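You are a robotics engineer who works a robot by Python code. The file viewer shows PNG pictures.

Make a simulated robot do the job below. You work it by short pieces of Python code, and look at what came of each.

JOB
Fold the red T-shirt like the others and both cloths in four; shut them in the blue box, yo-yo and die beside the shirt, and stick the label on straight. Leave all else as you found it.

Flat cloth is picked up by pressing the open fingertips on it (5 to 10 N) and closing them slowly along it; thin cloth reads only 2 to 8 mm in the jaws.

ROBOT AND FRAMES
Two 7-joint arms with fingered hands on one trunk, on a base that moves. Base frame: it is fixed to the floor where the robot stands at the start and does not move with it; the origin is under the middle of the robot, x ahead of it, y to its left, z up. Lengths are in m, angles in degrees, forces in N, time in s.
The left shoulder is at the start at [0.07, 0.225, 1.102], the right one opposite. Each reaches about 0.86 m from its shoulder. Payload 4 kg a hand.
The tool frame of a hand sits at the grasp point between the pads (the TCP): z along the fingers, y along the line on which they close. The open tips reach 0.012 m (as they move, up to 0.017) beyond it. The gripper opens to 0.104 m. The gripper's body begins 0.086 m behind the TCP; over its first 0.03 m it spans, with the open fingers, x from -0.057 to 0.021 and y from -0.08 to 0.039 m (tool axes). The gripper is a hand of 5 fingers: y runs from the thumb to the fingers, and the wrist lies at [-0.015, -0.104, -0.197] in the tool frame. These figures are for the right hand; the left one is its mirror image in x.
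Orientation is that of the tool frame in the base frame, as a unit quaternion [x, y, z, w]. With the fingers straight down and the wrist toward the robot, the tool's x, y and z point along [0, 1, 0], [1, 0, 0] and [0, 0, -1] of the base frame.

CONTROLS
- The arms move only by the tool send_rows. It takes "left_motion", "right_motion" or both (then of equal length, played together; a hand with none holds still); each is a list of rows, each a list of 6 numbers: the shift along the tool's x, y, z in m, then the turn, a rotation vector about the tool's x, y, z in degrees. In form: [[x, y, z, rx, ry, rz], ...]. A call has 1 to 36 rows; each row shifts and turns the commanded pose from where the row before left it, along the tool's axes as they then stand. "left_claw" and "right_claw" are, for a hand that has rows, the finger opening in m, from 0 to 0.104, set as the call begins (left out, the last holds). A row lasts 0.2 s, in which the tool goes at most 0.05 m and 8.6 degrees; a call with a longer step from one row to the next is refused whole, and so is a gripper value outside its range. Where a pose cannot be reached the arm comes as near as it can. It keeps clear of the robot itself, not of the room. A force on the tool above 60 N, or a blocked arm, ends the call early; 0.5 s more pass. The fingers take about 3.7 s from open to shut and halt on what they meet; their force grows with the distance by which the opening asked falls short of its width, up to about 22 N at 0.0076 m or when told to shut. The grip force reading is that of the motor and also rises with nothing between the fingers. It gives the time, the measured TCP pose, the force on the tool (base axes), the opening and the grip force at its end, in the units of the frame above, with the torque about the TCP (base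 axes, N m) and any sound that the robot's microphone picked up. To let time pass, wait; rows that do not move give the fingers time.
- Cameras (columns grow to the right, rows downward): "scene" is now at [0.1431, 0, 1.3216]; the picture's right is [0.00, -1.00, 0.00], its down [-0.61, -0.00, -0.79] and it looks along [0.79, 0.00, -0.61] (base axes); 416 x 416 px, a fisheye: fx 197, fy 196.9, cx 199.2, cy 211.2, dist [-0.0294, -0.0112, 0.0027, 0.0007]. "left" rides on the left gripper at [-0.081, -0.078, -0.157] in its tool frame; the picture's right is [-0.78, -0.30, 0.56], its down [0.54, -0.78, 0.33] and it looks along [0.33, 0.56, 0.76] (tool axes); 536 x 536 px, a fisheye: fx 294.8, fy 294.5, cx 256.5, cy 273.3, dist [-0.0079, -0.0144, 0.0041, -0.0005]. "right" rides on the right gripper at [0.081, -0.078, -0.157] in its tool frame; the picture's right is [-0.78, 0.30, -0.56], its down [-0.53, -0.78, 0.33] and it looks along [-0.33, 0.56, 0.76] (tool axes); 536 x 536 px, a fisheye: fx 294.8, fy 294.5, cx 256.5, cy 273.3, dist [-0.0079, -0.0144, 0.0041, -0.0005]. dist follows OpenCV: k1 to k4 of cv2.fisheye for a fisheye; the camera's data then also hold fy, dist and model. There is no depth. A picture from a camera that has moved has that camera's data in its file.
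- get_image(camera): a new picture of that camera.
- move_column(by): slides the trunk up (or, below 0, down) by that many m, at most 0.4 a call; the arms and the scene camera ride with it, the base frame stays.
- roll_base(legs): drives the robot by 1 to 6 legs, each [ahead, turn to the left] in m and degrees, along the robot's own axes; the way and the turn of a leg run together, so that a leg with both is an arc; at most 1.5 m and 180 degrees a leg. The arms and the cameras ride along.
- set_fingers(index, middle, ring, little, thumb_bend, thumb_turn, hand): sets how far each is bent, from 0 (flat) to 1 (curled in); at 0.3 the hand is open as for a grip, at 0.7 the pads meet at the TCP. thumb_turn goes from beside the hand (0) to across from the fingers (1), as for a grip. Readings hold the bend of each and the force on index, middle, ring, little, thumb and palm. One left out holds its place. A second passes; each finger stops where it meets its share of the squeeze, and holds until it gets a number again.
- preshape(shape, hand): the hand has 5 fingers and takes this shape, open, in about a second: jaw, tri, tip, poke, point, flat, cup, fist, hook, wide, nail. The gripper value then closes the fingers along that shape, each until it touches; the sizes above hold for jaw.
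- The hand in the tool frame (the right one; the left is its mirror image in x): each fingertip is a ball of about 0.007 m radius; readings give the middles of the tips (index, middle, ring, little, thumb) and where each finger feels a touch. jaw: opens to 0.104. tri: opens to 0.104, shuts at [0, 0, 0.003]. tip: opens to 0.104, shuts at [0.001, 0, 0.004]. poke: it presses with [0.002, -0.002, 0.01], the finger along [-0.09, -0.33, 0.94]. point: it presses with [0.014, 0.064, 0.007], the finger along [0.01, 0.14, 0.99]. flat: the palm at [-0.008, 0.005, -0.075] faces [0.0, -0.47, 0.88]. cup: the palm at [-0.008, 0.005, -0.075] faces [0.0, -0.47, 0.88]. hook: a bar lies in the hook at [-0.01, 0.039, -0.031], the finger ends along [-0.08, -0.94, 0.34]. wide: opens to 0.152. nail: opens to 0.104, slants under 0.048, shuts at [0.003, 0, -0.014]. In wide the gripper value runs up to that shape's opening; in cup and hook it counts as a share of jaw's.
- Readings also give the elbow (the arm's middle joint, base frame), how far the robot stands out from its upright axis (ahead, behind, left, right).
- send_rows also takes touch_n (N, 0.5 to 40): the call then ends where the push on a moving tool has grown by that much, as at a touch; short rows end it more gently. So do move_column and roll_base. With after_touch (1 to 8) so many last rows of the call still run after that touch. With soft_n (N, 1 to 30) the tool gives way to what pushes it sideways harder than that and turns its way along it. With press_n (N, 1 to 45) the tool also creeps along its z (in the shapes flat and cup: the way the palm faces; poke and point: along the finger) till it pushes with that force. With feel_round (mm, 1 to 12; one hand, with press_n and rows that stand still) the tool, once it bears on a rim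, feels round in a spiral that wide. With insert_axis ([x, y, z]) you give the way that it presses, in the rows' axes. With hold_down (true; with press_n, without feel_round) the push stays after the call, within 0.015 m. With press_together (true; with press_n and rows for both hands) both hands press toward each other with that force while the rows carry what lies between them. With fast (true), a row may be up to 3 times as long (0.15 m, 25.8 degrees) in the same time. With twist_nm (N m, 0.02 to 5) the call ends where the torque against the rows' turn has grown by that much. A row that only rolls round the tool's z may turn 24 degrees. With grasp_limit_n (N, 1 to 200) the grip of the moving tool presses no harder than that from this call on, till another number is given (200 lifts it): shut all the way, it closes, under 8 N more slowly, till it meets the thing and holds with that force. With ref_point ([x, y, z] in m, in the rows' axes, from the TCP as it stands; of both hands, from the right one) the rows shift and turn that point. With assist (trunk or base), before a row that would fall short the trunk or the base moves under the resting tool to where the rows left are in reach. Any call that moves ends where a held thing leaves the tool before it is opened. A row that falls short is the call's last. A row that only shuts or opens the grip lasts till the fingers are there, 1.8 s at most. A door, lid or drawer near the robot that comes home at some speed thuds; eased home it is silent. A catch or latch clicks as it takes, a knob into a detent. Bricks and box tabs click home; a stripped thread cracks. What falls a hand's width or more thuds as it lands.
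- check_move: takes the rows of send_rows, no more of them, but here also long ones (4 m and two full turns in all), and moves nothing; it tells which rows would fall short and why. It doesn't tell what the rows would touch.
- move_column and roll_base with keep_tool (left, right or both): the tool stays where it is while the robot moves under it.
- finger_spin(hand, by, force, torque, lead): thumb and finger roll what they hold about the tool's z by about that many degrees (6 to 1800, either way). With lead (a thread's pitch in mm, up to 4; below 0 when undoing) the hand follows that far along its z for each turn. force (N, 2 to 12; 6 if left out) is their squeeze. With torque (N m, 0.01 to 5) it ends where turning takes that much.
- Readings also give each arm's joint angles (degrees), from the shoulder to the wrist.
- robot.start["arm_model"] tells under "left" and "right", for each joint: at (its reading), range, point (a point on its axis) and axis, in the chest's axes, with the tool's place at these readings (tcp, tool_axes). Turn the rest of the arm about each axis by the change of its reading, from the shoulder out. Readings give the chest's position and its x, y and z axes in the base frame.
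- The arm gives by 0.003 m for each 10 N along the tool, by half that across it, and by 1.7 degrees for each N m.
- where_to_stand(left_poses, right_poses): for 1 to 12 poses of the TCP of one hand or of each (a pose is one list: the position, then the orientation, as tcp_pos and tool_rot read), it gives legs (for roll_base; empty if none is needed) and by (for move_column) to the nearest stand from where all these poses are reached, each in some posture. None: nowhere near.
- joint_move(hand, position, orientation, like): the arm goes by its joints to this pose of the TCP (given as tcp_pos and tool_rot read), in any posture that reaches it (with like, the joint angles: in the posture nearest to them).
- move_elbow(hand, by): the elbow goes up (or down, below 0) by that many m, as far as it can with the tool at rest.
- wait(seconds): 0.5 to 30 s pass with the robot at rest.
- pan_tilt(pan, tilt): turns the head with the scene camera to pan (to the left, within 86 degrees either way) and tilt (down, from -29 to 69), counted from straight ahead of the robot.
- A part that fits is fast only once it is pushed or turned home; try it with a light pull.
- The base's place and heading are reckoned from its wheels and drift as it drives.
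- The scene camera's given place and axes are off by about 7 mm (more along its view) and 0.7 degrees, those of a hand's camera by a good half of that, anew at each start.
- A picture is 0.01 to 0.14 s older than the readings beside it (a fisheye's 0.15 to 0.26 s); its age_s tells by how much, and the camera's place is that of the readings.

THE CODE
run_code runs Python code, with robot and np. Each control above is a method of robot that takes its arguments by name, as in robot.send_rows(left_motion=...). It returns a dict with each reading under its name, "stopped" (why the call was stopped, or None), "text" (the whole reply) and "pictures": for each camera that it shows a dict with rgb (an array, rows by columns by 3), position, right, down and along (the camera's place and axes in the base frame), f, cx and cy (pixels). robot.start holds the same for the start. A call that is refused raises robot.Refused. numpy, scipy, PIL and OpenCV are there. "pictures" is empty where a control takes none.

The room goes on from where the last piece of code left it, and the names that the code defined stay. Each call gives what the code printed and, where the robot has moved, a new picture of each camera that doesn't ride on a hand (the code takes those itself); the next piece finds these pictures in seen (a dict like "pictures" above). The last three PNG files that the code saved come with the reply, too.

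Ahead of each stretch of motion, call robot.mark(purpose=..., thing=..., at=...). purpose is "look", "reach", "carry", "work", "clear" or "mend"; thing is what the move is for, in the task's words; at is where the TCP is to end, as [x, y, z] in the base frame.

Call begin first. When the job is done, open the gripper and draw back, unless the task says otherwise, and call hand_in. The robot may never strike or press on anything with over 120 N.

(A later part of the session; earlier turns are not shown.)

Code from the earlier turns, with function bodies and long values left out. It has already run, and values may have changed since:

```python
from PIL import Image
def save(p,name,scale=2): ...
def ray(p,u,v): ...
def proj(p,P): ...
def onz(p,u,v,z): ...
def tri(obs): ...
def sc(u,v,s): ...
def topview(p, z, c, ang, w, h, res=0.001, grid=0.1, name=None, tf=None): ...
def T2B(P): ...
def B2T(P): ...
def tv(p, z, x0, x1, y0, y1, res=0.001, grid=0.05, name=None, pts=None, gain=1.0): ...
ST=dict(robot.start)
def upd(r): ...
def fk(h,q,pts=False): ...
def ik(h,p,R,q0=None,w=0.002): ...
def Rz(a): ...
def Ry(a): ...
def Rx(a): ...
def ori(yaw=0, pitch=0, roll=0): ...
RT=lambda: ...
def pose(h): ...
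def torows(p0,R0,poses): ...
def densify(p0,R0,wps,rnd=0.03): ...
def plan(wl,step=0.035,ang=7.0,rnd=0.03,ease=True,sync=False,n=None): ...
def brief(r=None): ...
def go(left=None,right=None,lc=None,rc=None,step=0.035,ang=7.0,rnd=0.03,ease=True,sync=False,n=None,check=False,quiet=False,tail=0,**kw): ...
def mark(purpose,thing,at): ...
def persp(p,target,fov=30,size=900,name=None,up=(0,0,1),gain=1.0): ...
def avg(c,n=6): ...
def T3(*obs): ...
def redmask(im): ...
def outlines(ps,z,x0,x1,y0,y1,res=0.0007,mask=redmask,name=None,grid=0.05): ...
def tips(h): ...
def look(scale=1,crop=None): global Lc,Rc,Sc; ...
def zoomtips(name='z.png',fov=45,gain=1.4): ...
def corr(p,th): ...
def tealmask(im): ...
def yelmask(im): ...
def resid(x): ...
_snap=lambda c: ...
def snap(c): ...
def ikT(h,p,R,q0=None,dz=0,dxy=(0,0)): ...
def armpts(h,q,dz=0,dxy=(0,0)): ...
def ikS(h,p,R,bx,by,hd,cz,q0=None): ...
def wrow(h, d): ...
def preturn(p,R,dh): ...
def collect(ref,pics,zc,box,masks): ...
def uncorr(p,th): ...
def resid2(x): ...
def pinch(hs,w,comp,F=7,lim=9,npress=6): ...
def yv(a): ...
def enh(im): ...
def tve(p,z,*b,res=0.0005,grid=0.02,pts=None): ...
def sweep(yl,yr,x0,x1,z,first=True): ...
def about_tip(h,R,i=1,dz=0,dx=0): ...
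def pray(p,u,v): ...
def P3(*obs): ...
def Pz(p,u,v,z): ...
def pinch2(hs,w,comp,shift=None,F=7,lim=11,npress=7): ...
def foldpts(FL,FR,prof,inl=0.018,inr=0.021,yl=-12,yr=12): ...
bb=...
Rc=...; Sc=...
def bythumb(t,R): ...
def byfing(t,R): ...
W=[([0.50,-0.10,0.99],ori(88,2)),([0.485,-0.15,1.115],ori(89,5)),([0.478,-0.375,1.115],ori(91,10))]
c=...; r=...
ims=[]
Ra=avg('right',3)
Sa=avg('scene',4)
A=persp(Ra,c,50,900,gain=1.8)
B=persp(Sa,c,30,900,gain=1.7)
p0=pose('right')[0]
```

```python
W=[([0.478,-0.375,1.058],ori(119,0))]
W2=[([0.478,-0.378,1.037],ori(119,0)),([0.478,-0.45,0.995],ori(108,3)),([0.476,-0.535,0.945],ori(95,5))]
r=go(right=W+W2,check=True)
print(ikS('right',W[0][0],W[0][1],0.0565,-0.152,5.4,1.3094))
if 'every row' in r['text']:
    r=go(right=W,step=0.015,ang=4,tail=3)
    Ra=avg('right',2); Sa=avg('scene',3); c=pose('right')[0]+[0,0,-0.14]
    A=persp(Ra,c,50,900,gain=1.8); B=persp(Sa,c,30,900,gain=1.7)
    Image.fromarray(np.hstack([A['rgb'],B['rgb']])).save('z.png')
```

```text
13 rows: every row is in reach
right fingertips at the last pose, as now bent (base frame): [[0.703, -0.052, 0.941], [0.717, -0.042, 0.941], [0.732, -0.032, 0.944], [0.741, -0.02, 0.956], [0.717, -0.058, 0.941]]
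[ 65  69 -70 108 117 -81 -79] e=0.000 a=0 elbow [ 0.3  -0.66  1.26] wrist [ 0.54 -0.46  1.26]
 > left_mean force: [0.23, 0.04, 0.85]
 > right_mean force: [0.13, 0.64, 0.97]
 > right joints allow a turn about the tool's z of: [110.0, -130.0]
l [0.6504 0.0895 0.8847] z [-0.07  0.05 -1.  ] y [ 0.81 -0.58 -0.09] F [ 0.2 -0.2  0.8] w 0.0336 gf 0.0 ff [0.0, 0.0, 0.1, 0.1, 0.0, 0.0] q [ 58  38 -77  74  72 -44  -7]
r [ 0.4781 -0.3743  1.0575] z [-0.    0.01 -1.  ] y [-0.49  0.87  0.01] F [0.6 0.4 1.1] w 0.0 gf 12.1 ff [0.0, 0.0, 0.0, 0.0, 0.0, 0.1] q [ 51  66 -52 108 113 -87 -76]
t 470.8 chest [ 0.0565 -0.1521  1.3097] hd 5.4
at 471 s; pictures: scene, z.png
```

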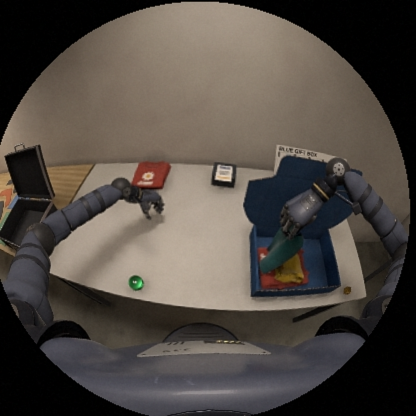

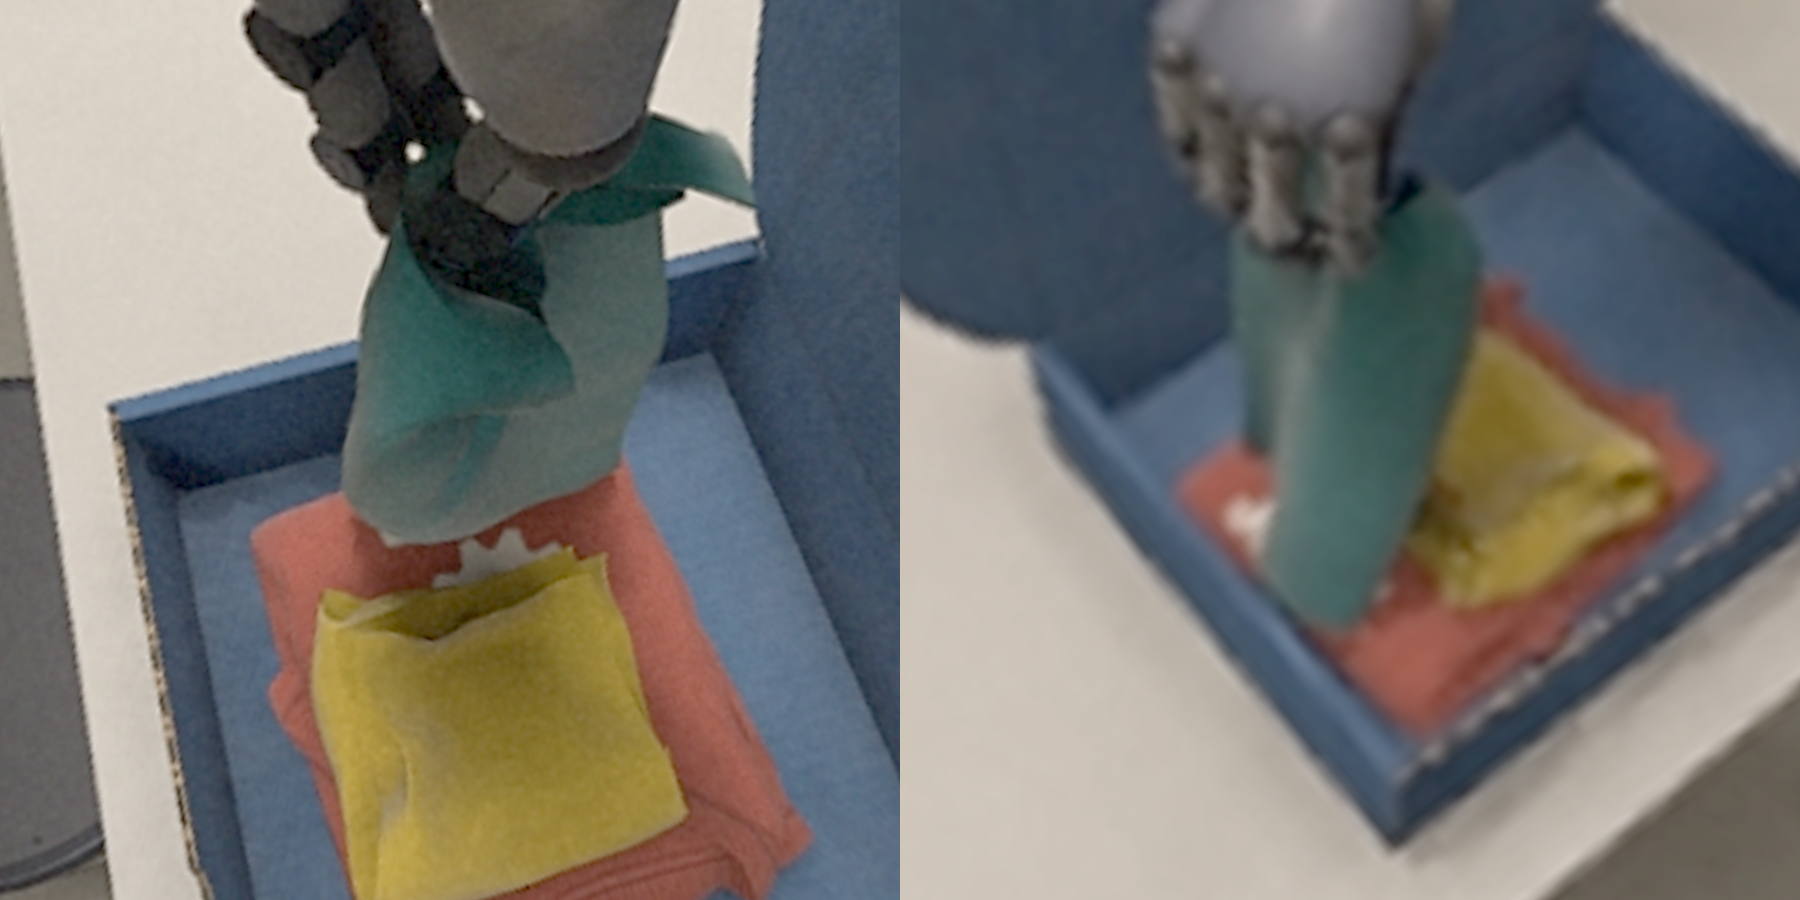

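```python
print(P3((A,370,520),(B,425,630)),P3((A,620,460),(B,350,450)))
mark('work','teal cloth: second fold, in the box',[0.476,-0.535,0.945])
r=go(right=W2,step=0.013,ang=4,rnd=0.02)
look()
Image.fromarray(np.hstack([tv(p,0.84,*bb,0.0005,gain=1.7,grid=0.02) for p in (Sc,Rc)])).save('a.png')
c=[0.475,-0.47,0.87]
Image.fromarray(np.hstack([persp(Rc,c,58,800,gain=1.8)['rgb'],persp(Sc,c,26,800,gain=1.6)['rgb']])).save('z.png')
```

```text
(array([ 0.4545, -0.3505,  0.812 ]), [0.0086, 0.0086]) (array([ 0.5517, -0.3704,  0.8362]), [0.0032, 0.0032])
 > right joints allow a turn about the tool's z of: [60.0, -110.0]
l [0.6504 0.0895 0.8848] z [-0.07  0.05 -1.  ] y [ 0.81 -0.58 -0.09] F [ 0.5 -0.3  0.6] w 0.0336 gf 0.1 ff [0.0, 0.1, 0.0, 0.0, 0.1, 0.1] q [ 58  38 -77  74  72 -44  -7]
r [ 0.476  -0.5357  0.9452] z [-0.01  0.08 -1.  ] y [-0.09  0.99  0.08] F [-0.3  1.1 -0.3] w 0.0 gf 12.4 ff [0.0, 0.0, 0.0, 0.1, 0.1, 0.1] q [  28   82  -52   88  128  -69 -102]
t 475.2 chest [ 0.0566 -0.1521  1.3097] hd 5.4
at 475 s; pictures: scene, h.png, a.png, z.png
```

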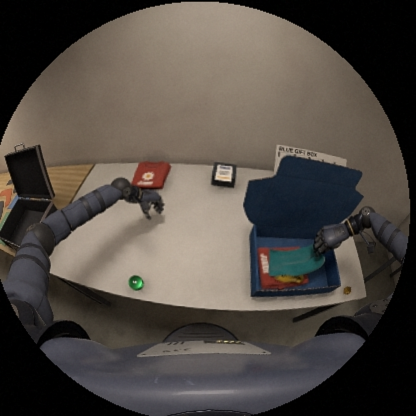

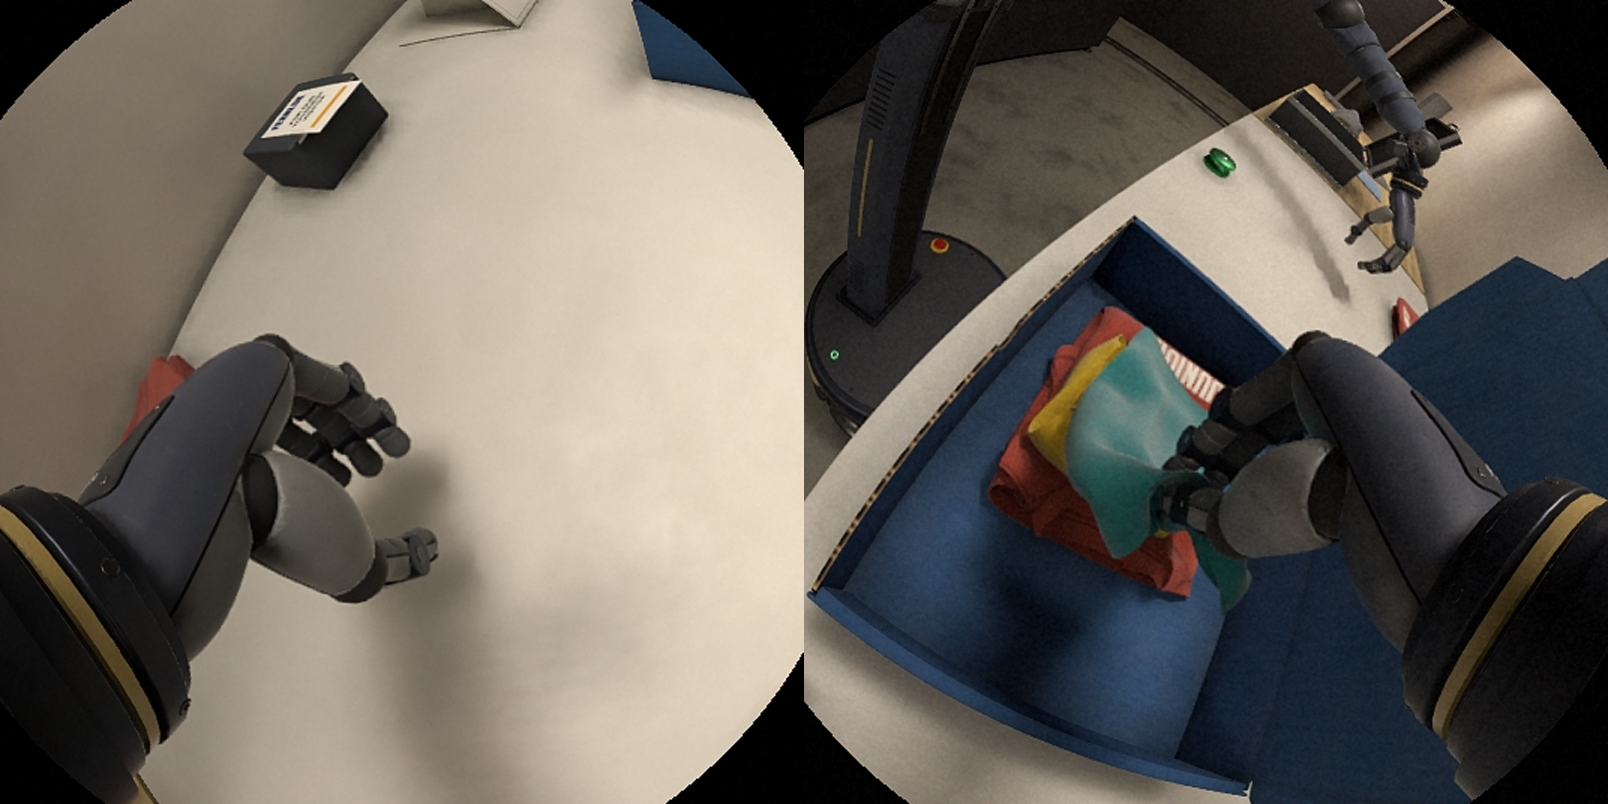

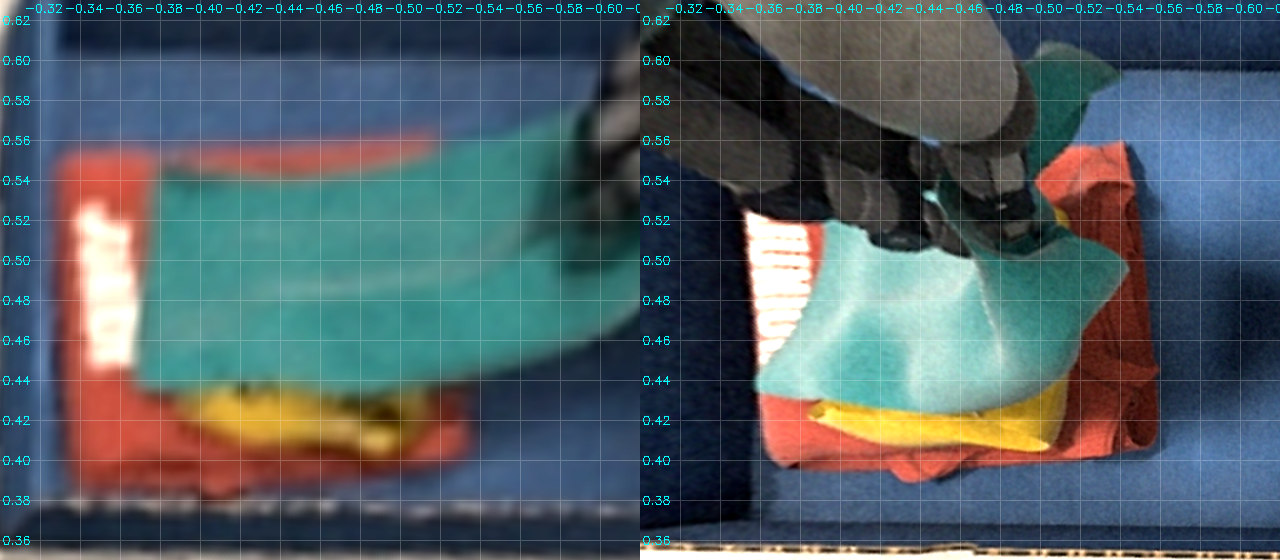

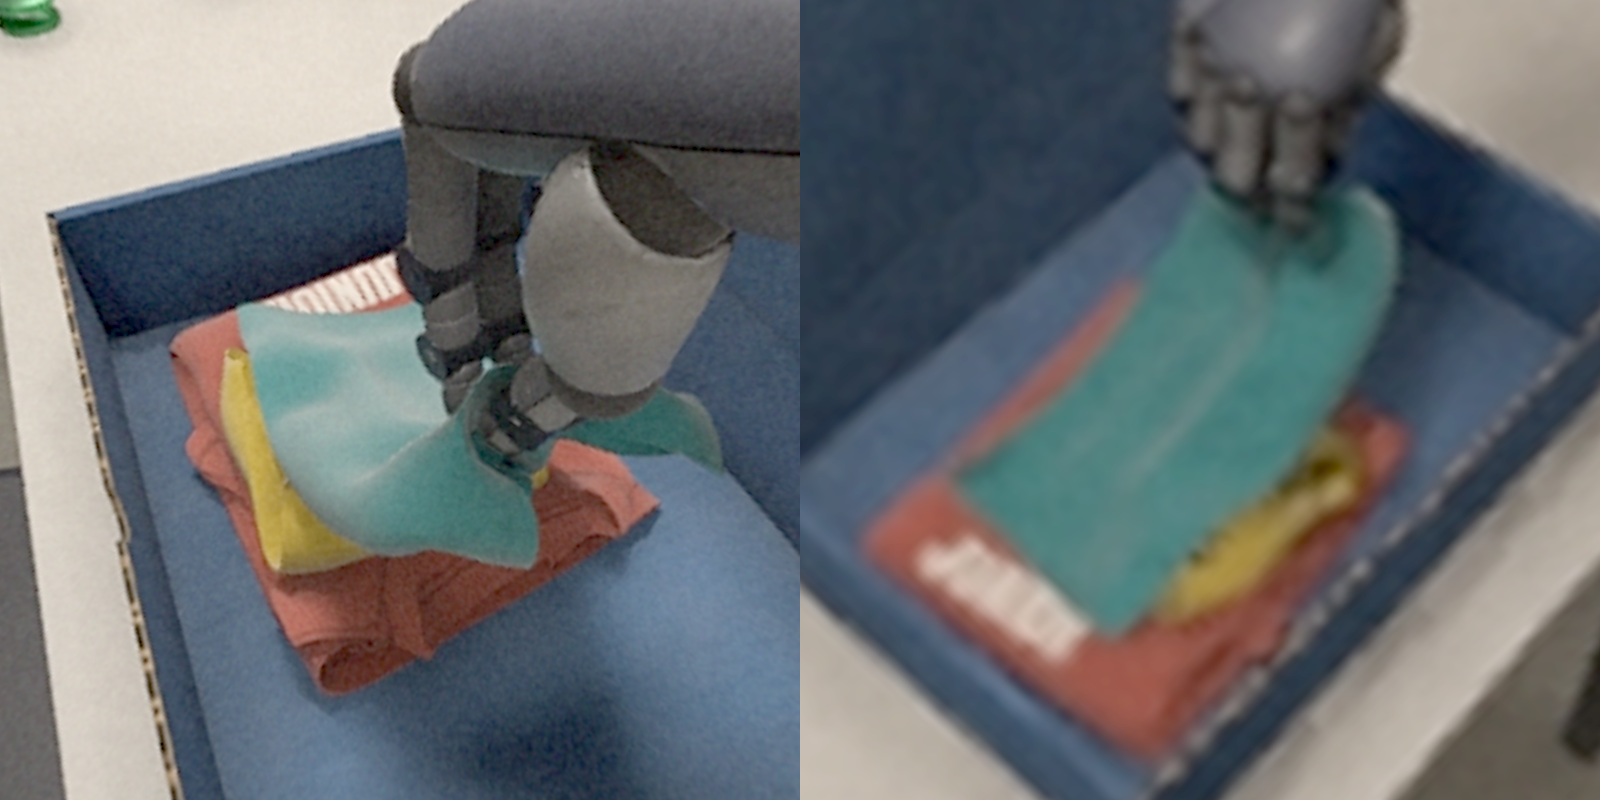

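```python
W=[([0.48,-0.517,0.926],ori(94,0)),([0.483,-0.485,0.919],ori(92,-12)),([0.485,-0.456,0.905],ori(91,-24)),([0.486,-0.433,0.888],ori(90,-32))]
r=go(right=W,check=True)
if 'every row' in r['text']:
    r=go(right=W,step=0.012,ang=5,rnd=0.015)
    look()
    Image.fromarray(np.hstack([tv(p,0.855,*bb,0.0005,gain=1.6,grid=0.02) for p in (Sc,Rc)])).save('a.png')
    c=[0.48,-0.44,0.865]
    Image.fromarray(np.hstack([persp(Rc,c,58,800,gain=1.8)['rgb'],persp(Sc,c,24,800,gain=1.6)['rgb']])).save('z.png')
```

```text
8 rows: every row is in reach
right fingertips at the last pose, as now bent (base frame): [[0.642, 0.025, 0.881], [0.657, 0.035, 0.884], [0.67, 0.046, 0.889], [0.675, 0.062, 0.898], [0.654, 0.021, 0.89]]
 > right joints allow a turn about the tool's z of: [190.0, -170.0]
l [0.6505 0.0897 0.8848] z [-0.07  0.05 -1.  ] y [ 0.81 -0.58 -0.09] F [0.7 0.  1.8] w 0.0336 gf 0.0 ff [0.0, 0.1, 0.1, 0.0, 0.1, 0.0] q [ 58  38 -77  74  72 -44  -7]
r [ 0.486  -0.4327  0.8893] z [-0.   -0.53 -0.85] y [-0.    0.85 -0.53] F [ 0.4 -0.2  1.9] w 0.0 gf 11.7 ff [0.1, 0.0, 0.1, 0.1, 0.0, 0.0] q [ 41  61 -66 108  66 -75 -41]
t 478.1 chest [ 0.0565 -0.152   1.3088] hd 5.4
at 478 s; pictures: scene, h.png, a.png, z.png
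```

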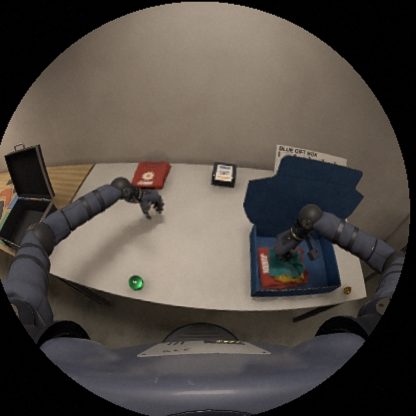

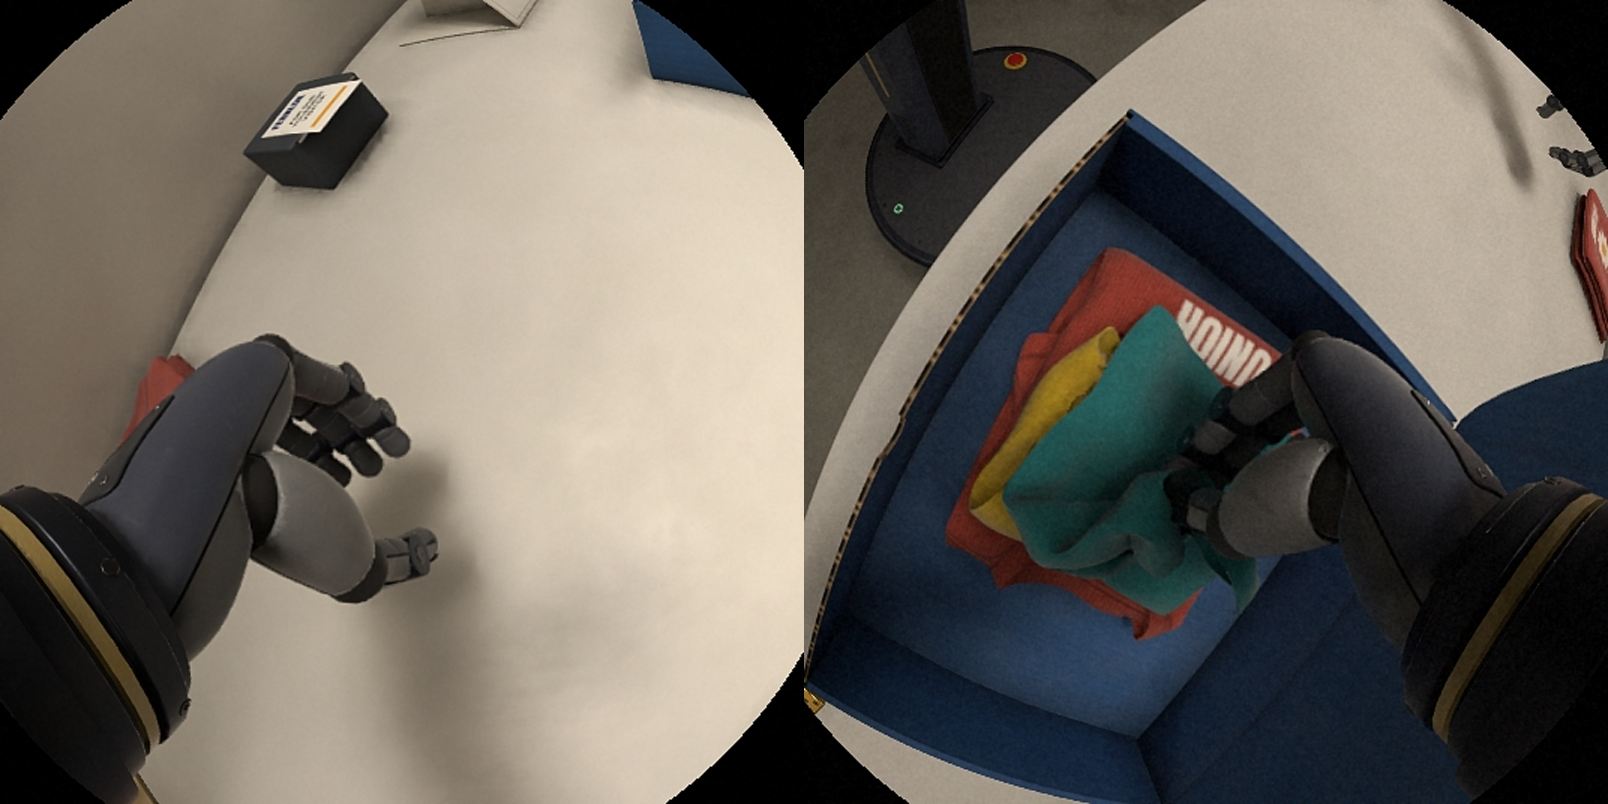

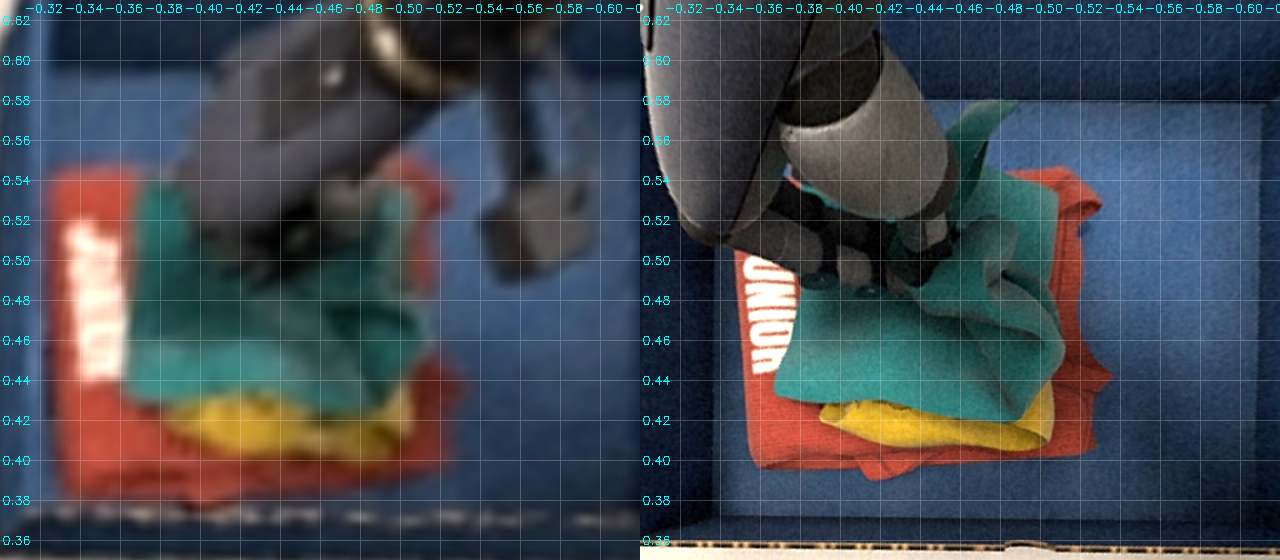

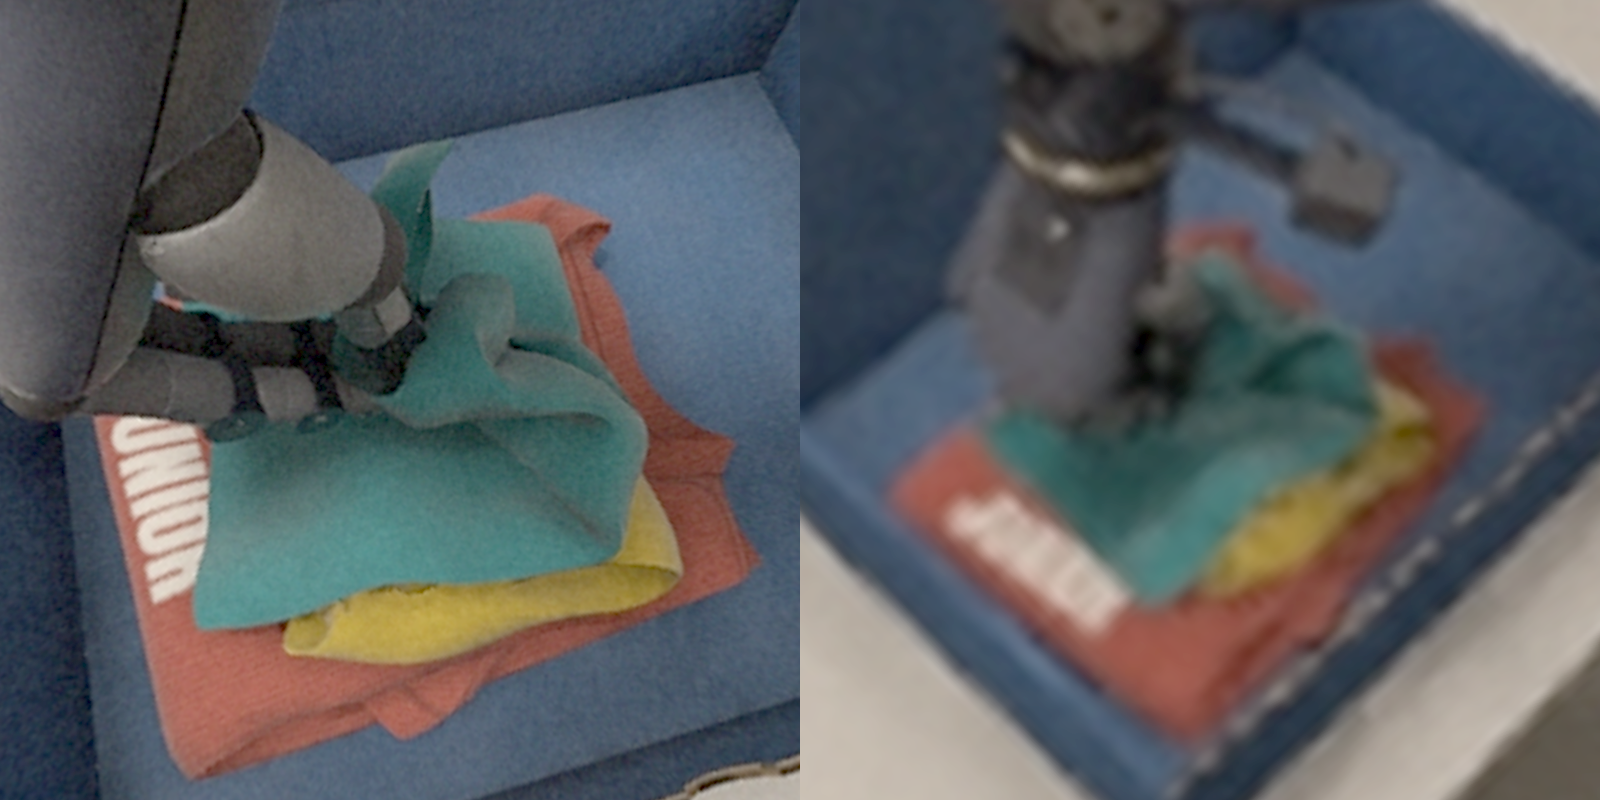

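```python
pr,Rr=pose('right')
go(right=[(pr+[-0.003,0.014,-0.002],ori(90,-26))],n=3,quiet=True)
th=tips('right')[4]; print(th)
R2=ori(90,8); w=0.04
th2=np.array([th[0],th[1]-0.007,0.877])
p2=th2-R2@np.array([0,-0.008-w/2,0.003])
print(p2)
r=go(right=[(p2,R2)],rc=w,n=8)
print(tips('right')[[0,1,4]])
look()
Image.fromarray(np.hstack([tv(p,0.855,*bb,0.0005,gain=1.6,grid=0.02) for p in (Sc,Rc)])).save('a.png')
c=[0.48,-0.44,0.865]
Image.fromarray(np.hstack([persp(Rc,c,52,800,gain=1.8)['rgb'],persp(Sc,c,24,800,gain=1.6)['rgb']])).save('z.png')
```

```text
[ 0.4821 -0.4247  0.8863]
[ 0.4821 -0.4044  0.8839]
 > right joints allow a turn about the tool's z of: [40.0, -140.0]
l [0.6505 0.0896 0.8847] z [-0.07  0.05 -1.  ] y [ 0.81 -0.58 -0.09] F [ 0.8 -0.6  0.6] w 0.0336 gf 0.0 ff [0.0, 0.2, 0.0, 0.1, 0.0, 0.0] q [ 58  38 -77  74  72 -44  -7]
r [ 0.4823 -0.4049  0.8837] z [ 0.    0.14 -0.99] y [-0.    0.99  0.14] F [0.3 1.1 1.1] w 0.0394 gf 0.1 ff [0.1, 0.1, 0.0, 0.1, 0.0, 0.0] q [ 25  68 -53  96 116 -53 -86]
t 481.2 chest [ 0.0567 -0.1521  1.3088] hd 5.4
[[ 0.4765 -0.3765  0.8835]
 [ 0.493  -0.3773  0.884 ]
 [ 0.4827 -0.4326  0.8765]]
at 481 s; pictures: scene, h.png, a.png, z.png
```

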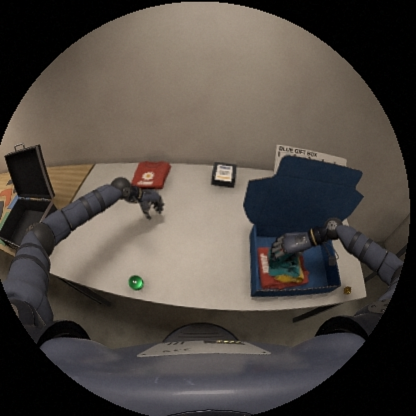

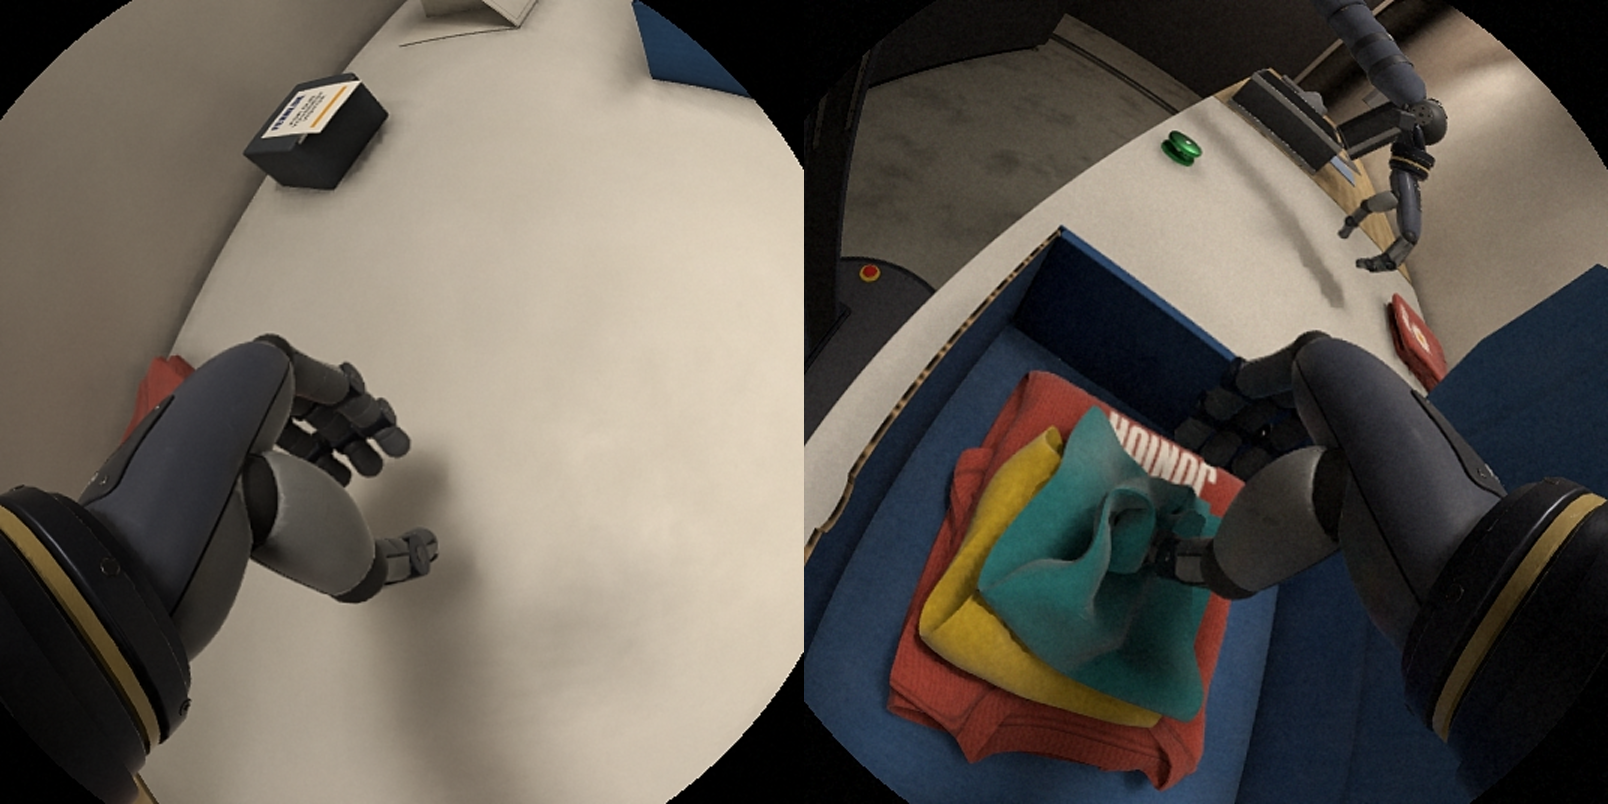

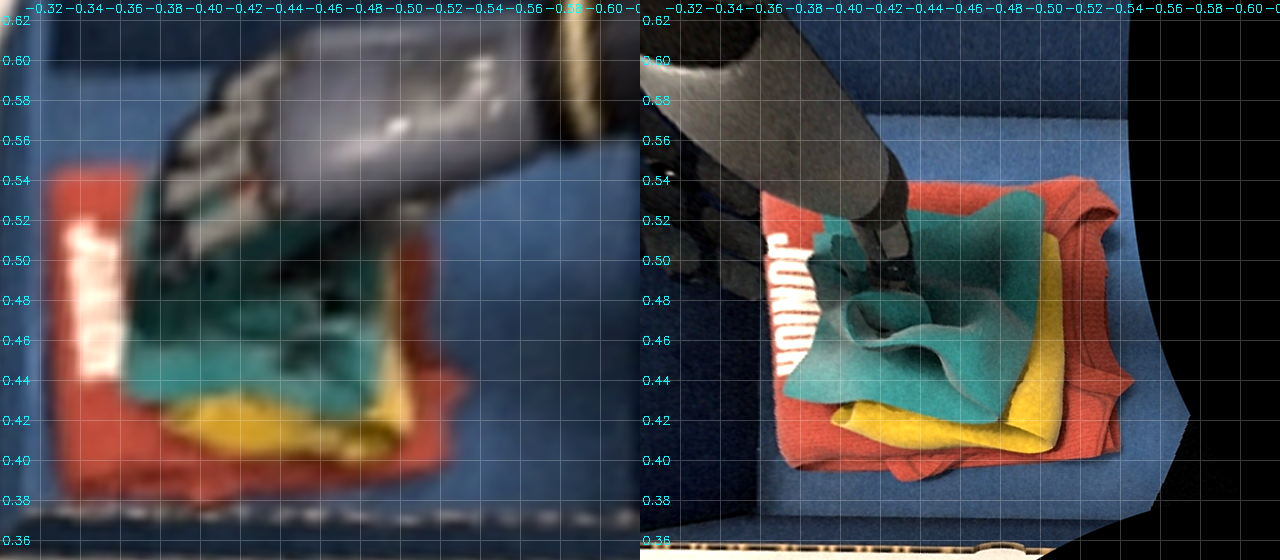

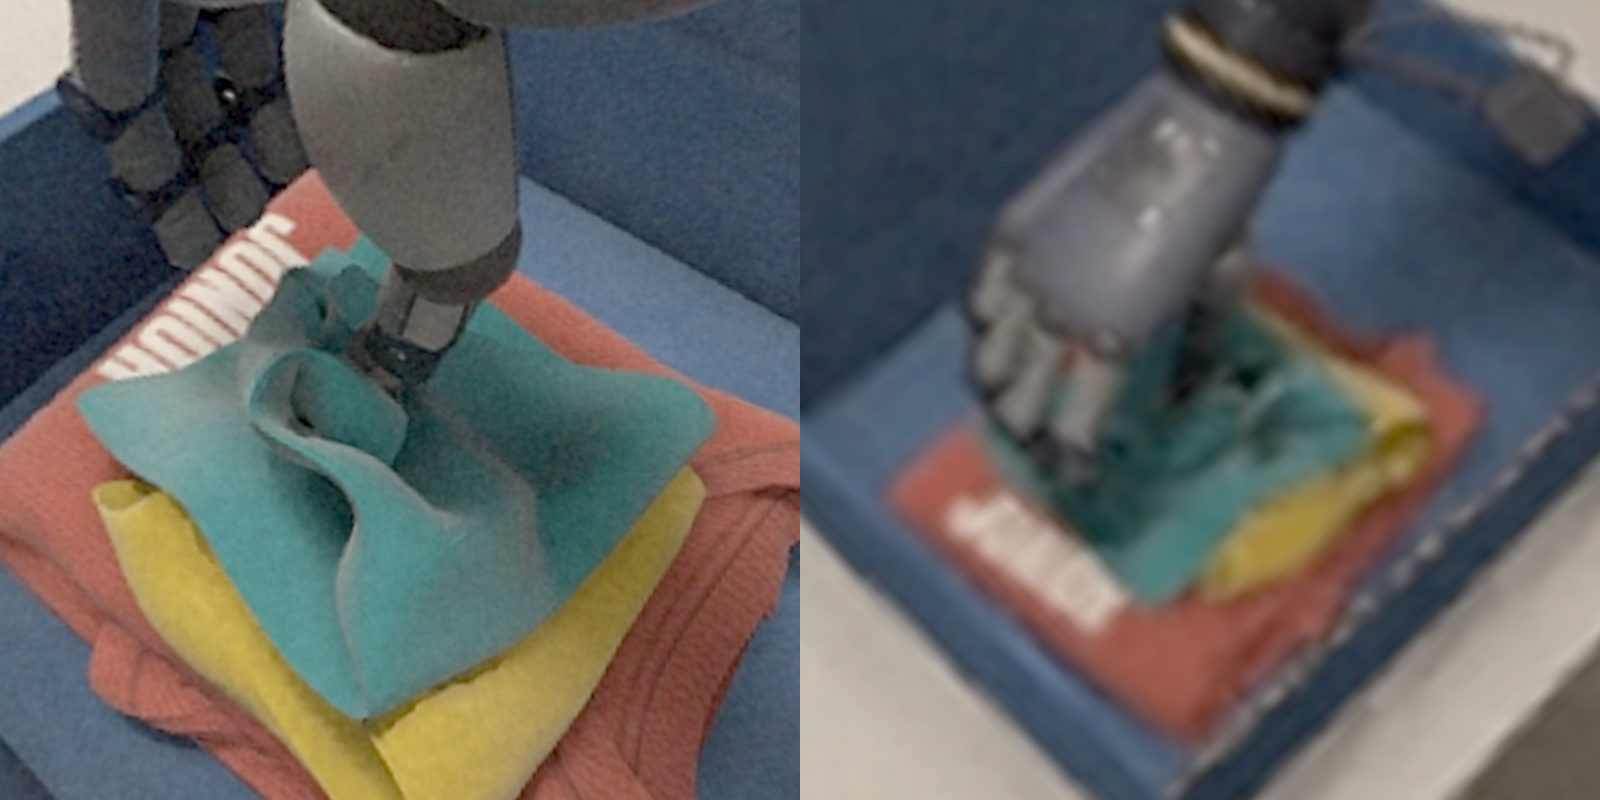

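```python
tf=np.array(ST['right_fingertips'][4])
W=[bythumb([0.484,-0.428,0.871],ori(90,16)),bythumb([0.482,-0.40,0.868],ori(90,23)),bythumb([0.475,-0.378,0.870],ori(90,26)),bythumb([0.472,-0.372,0.905],ori(90,24))]
print([np.round(w[0],3) for w in W])
r=go(right=W,check=True)
if 'every row' in r['text']:
    mark('work','teal cloth: lay the curled edge flat',W[-1][0])
    r=go(right=W,step=0.009,ang=4,rnd=0.008)
    look()
    Image.fromarray(np.hstack([tv(p,0.855,*bb,0.0005,gain=1.6,grid=0.02) for p in (Sc,Rc)])).save('a.png')
    Image.fromarray(np.hstack([persp(Rc,c,55,800,gain=1.8)['rgb'],persp(Sc,c,24,800,gain=1.6)['rgb']])).save('z.png')
```

```text
[array([ 0.484, -0.402,  0.882]), array([ 0.482, -0.375,  0.882]), array([ 0.475, -0.354,  0.885]), array([ 0.472, -0.347,  0.92 ])]
6 rows: every row is in reach
right fingertips at the last pose, as now bent (base frame): [[0.557, 0.092, 0.927], [0.569, 0.104, 0.927], [0.583, 0.115, 0.93], [0.596, 0.123, 0.942], [0.597, 0.06, 0.905]]
 > right joints allow a turn about the tool's z of: [40.0, -130.0]
l [0.6504 0.0895 0.8848] z [-0.07  0.05 -1.  ] y [ 0.81 -0.58 -0.09] F [ 0.7 -1.  -0.7] w 0.0336 gf 0.0 ff [0.1, 0.0, 0.1, 0.1, 0.0, 0.0] q [ 58  38 -77  74  72 -44  -7]
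r [ 0.4711 -0.3472  0.9194] z [-0.    0.41 -0.91] y [-0.    0.91  0.41] F [-1.4 -0.9 -0.6] w 0.0394 gf 0.1 ff [0.0, 0.0, 0.1, 0.0, 0.1, 0.0] q [ 19  67 -48  98 132 -52 -96]
t 484.4 chest [ 0.0565 -0.1521  1.3092] hd 5.4
at 484 s; pictures: scene, h.png, a.png, z.png
```

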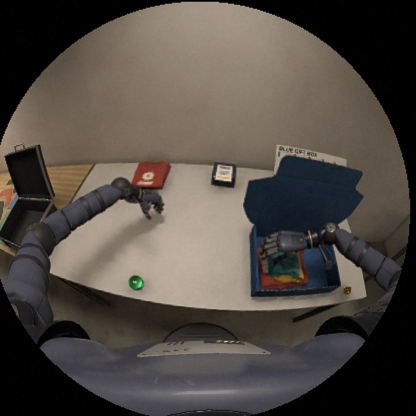

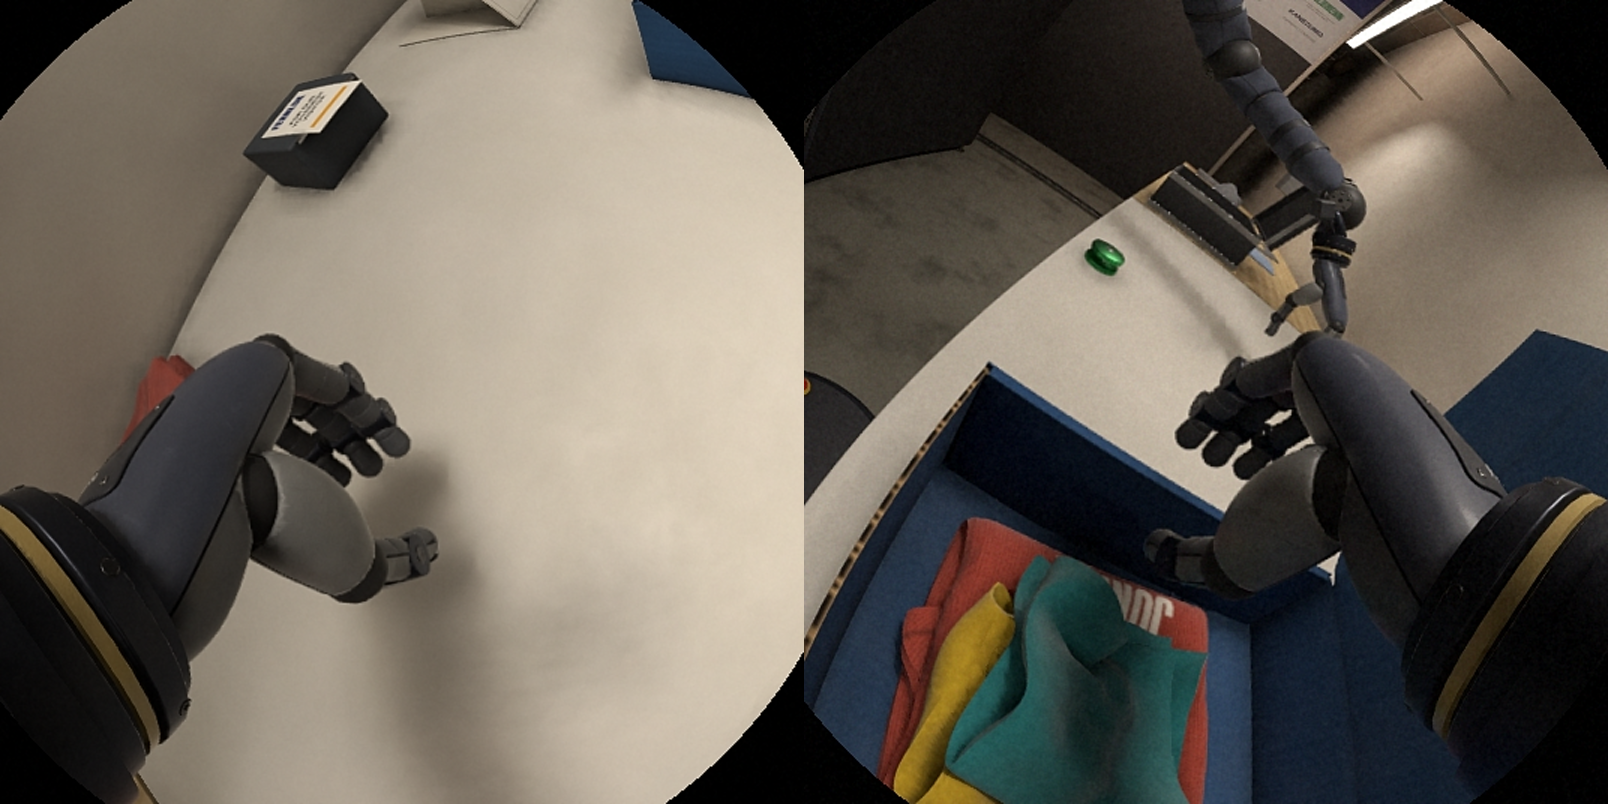

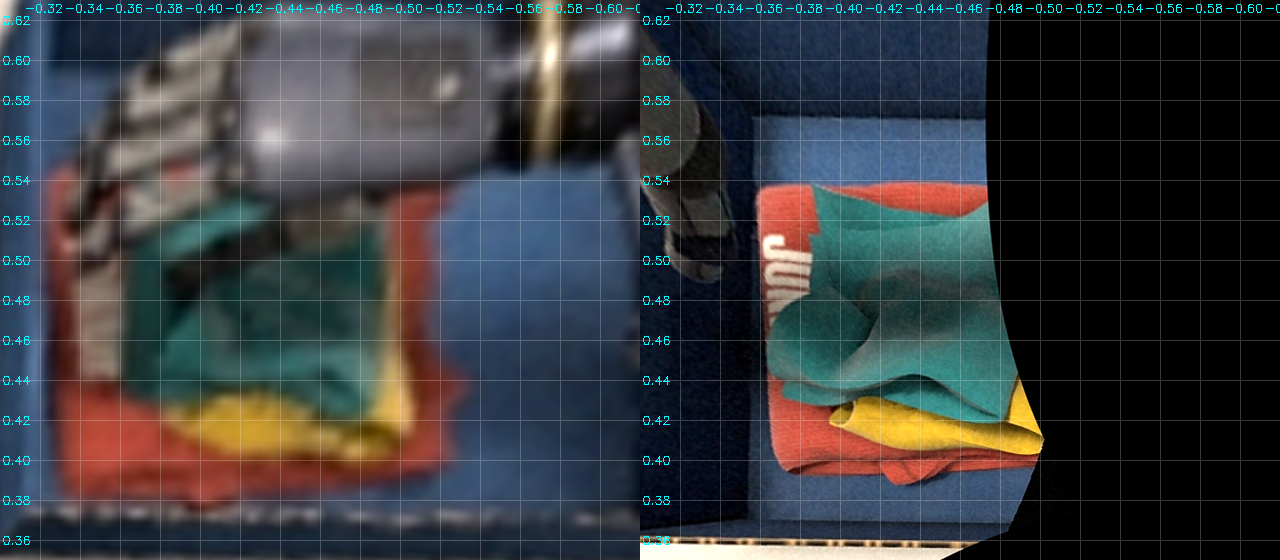

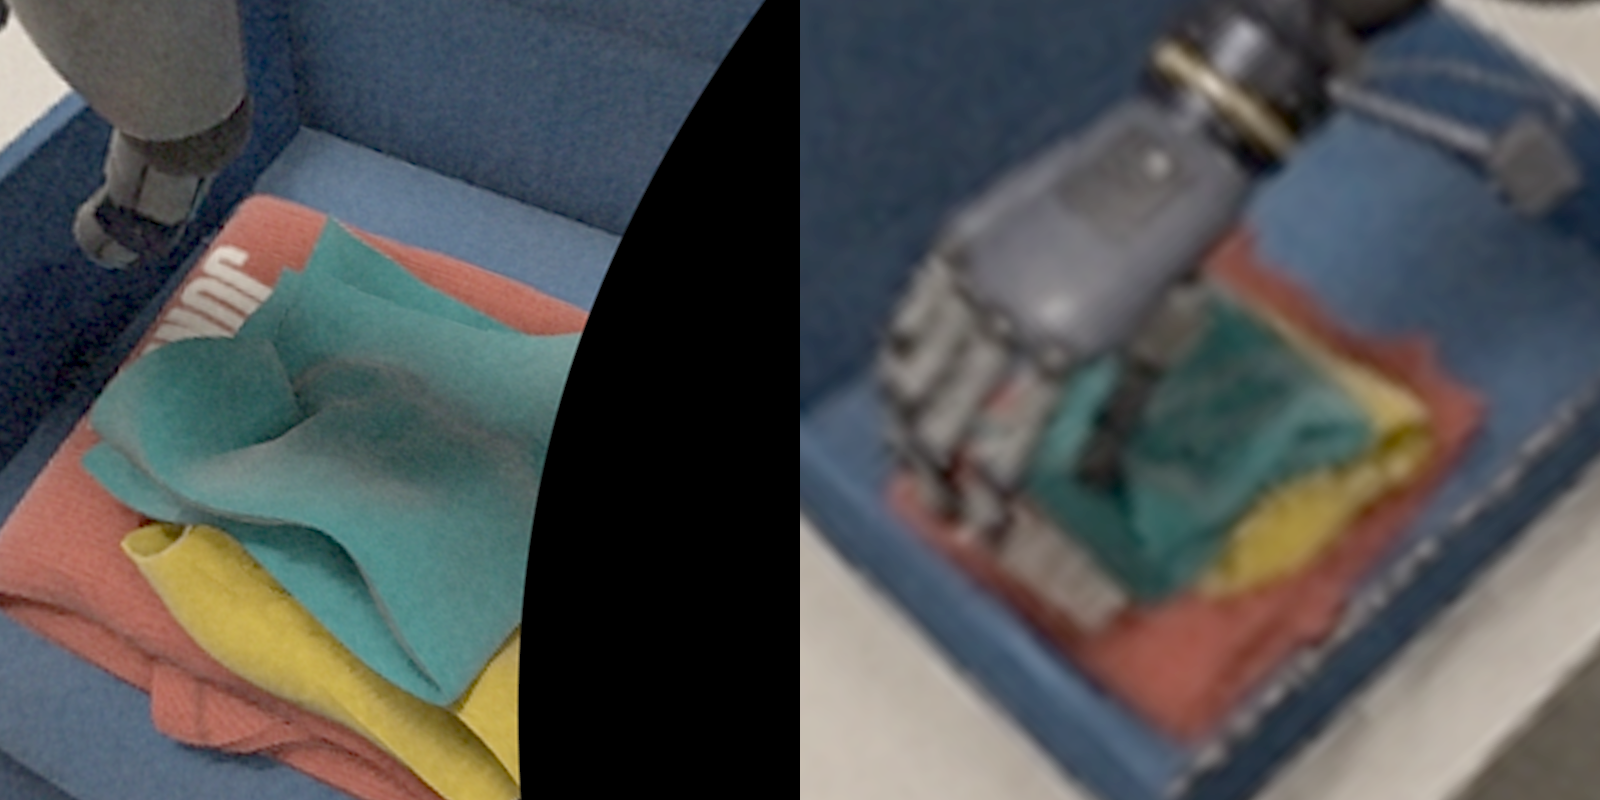

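```python
Ra=avg('right',8); Sa=avg('scene',10)
c=[0.47,-0.41,0.87]
A=persp(Ra,c,42,900,gain=2.0); B=persp(Sa,c,13,900,gain=1.8)
def stretch(im):
    g=im[...,1].astype(float); lo,hi=np.percentile(g,[5,90]); return np.clip((im.astype(float)-lo*0.7)*255/(hi*1.1-lo*0.7),0,255).astype(np.uint8)
Image.fromarray(np.hstack([stretch(A['rgb']),stretch(B['rgb'])])).save('z.png')
Image.fromarray(np.hstack([enh(A['rgb']),enh(B['rgb'])])).save('a.png')
```

```text
at 484 s; pictures: z.png, a.png
```

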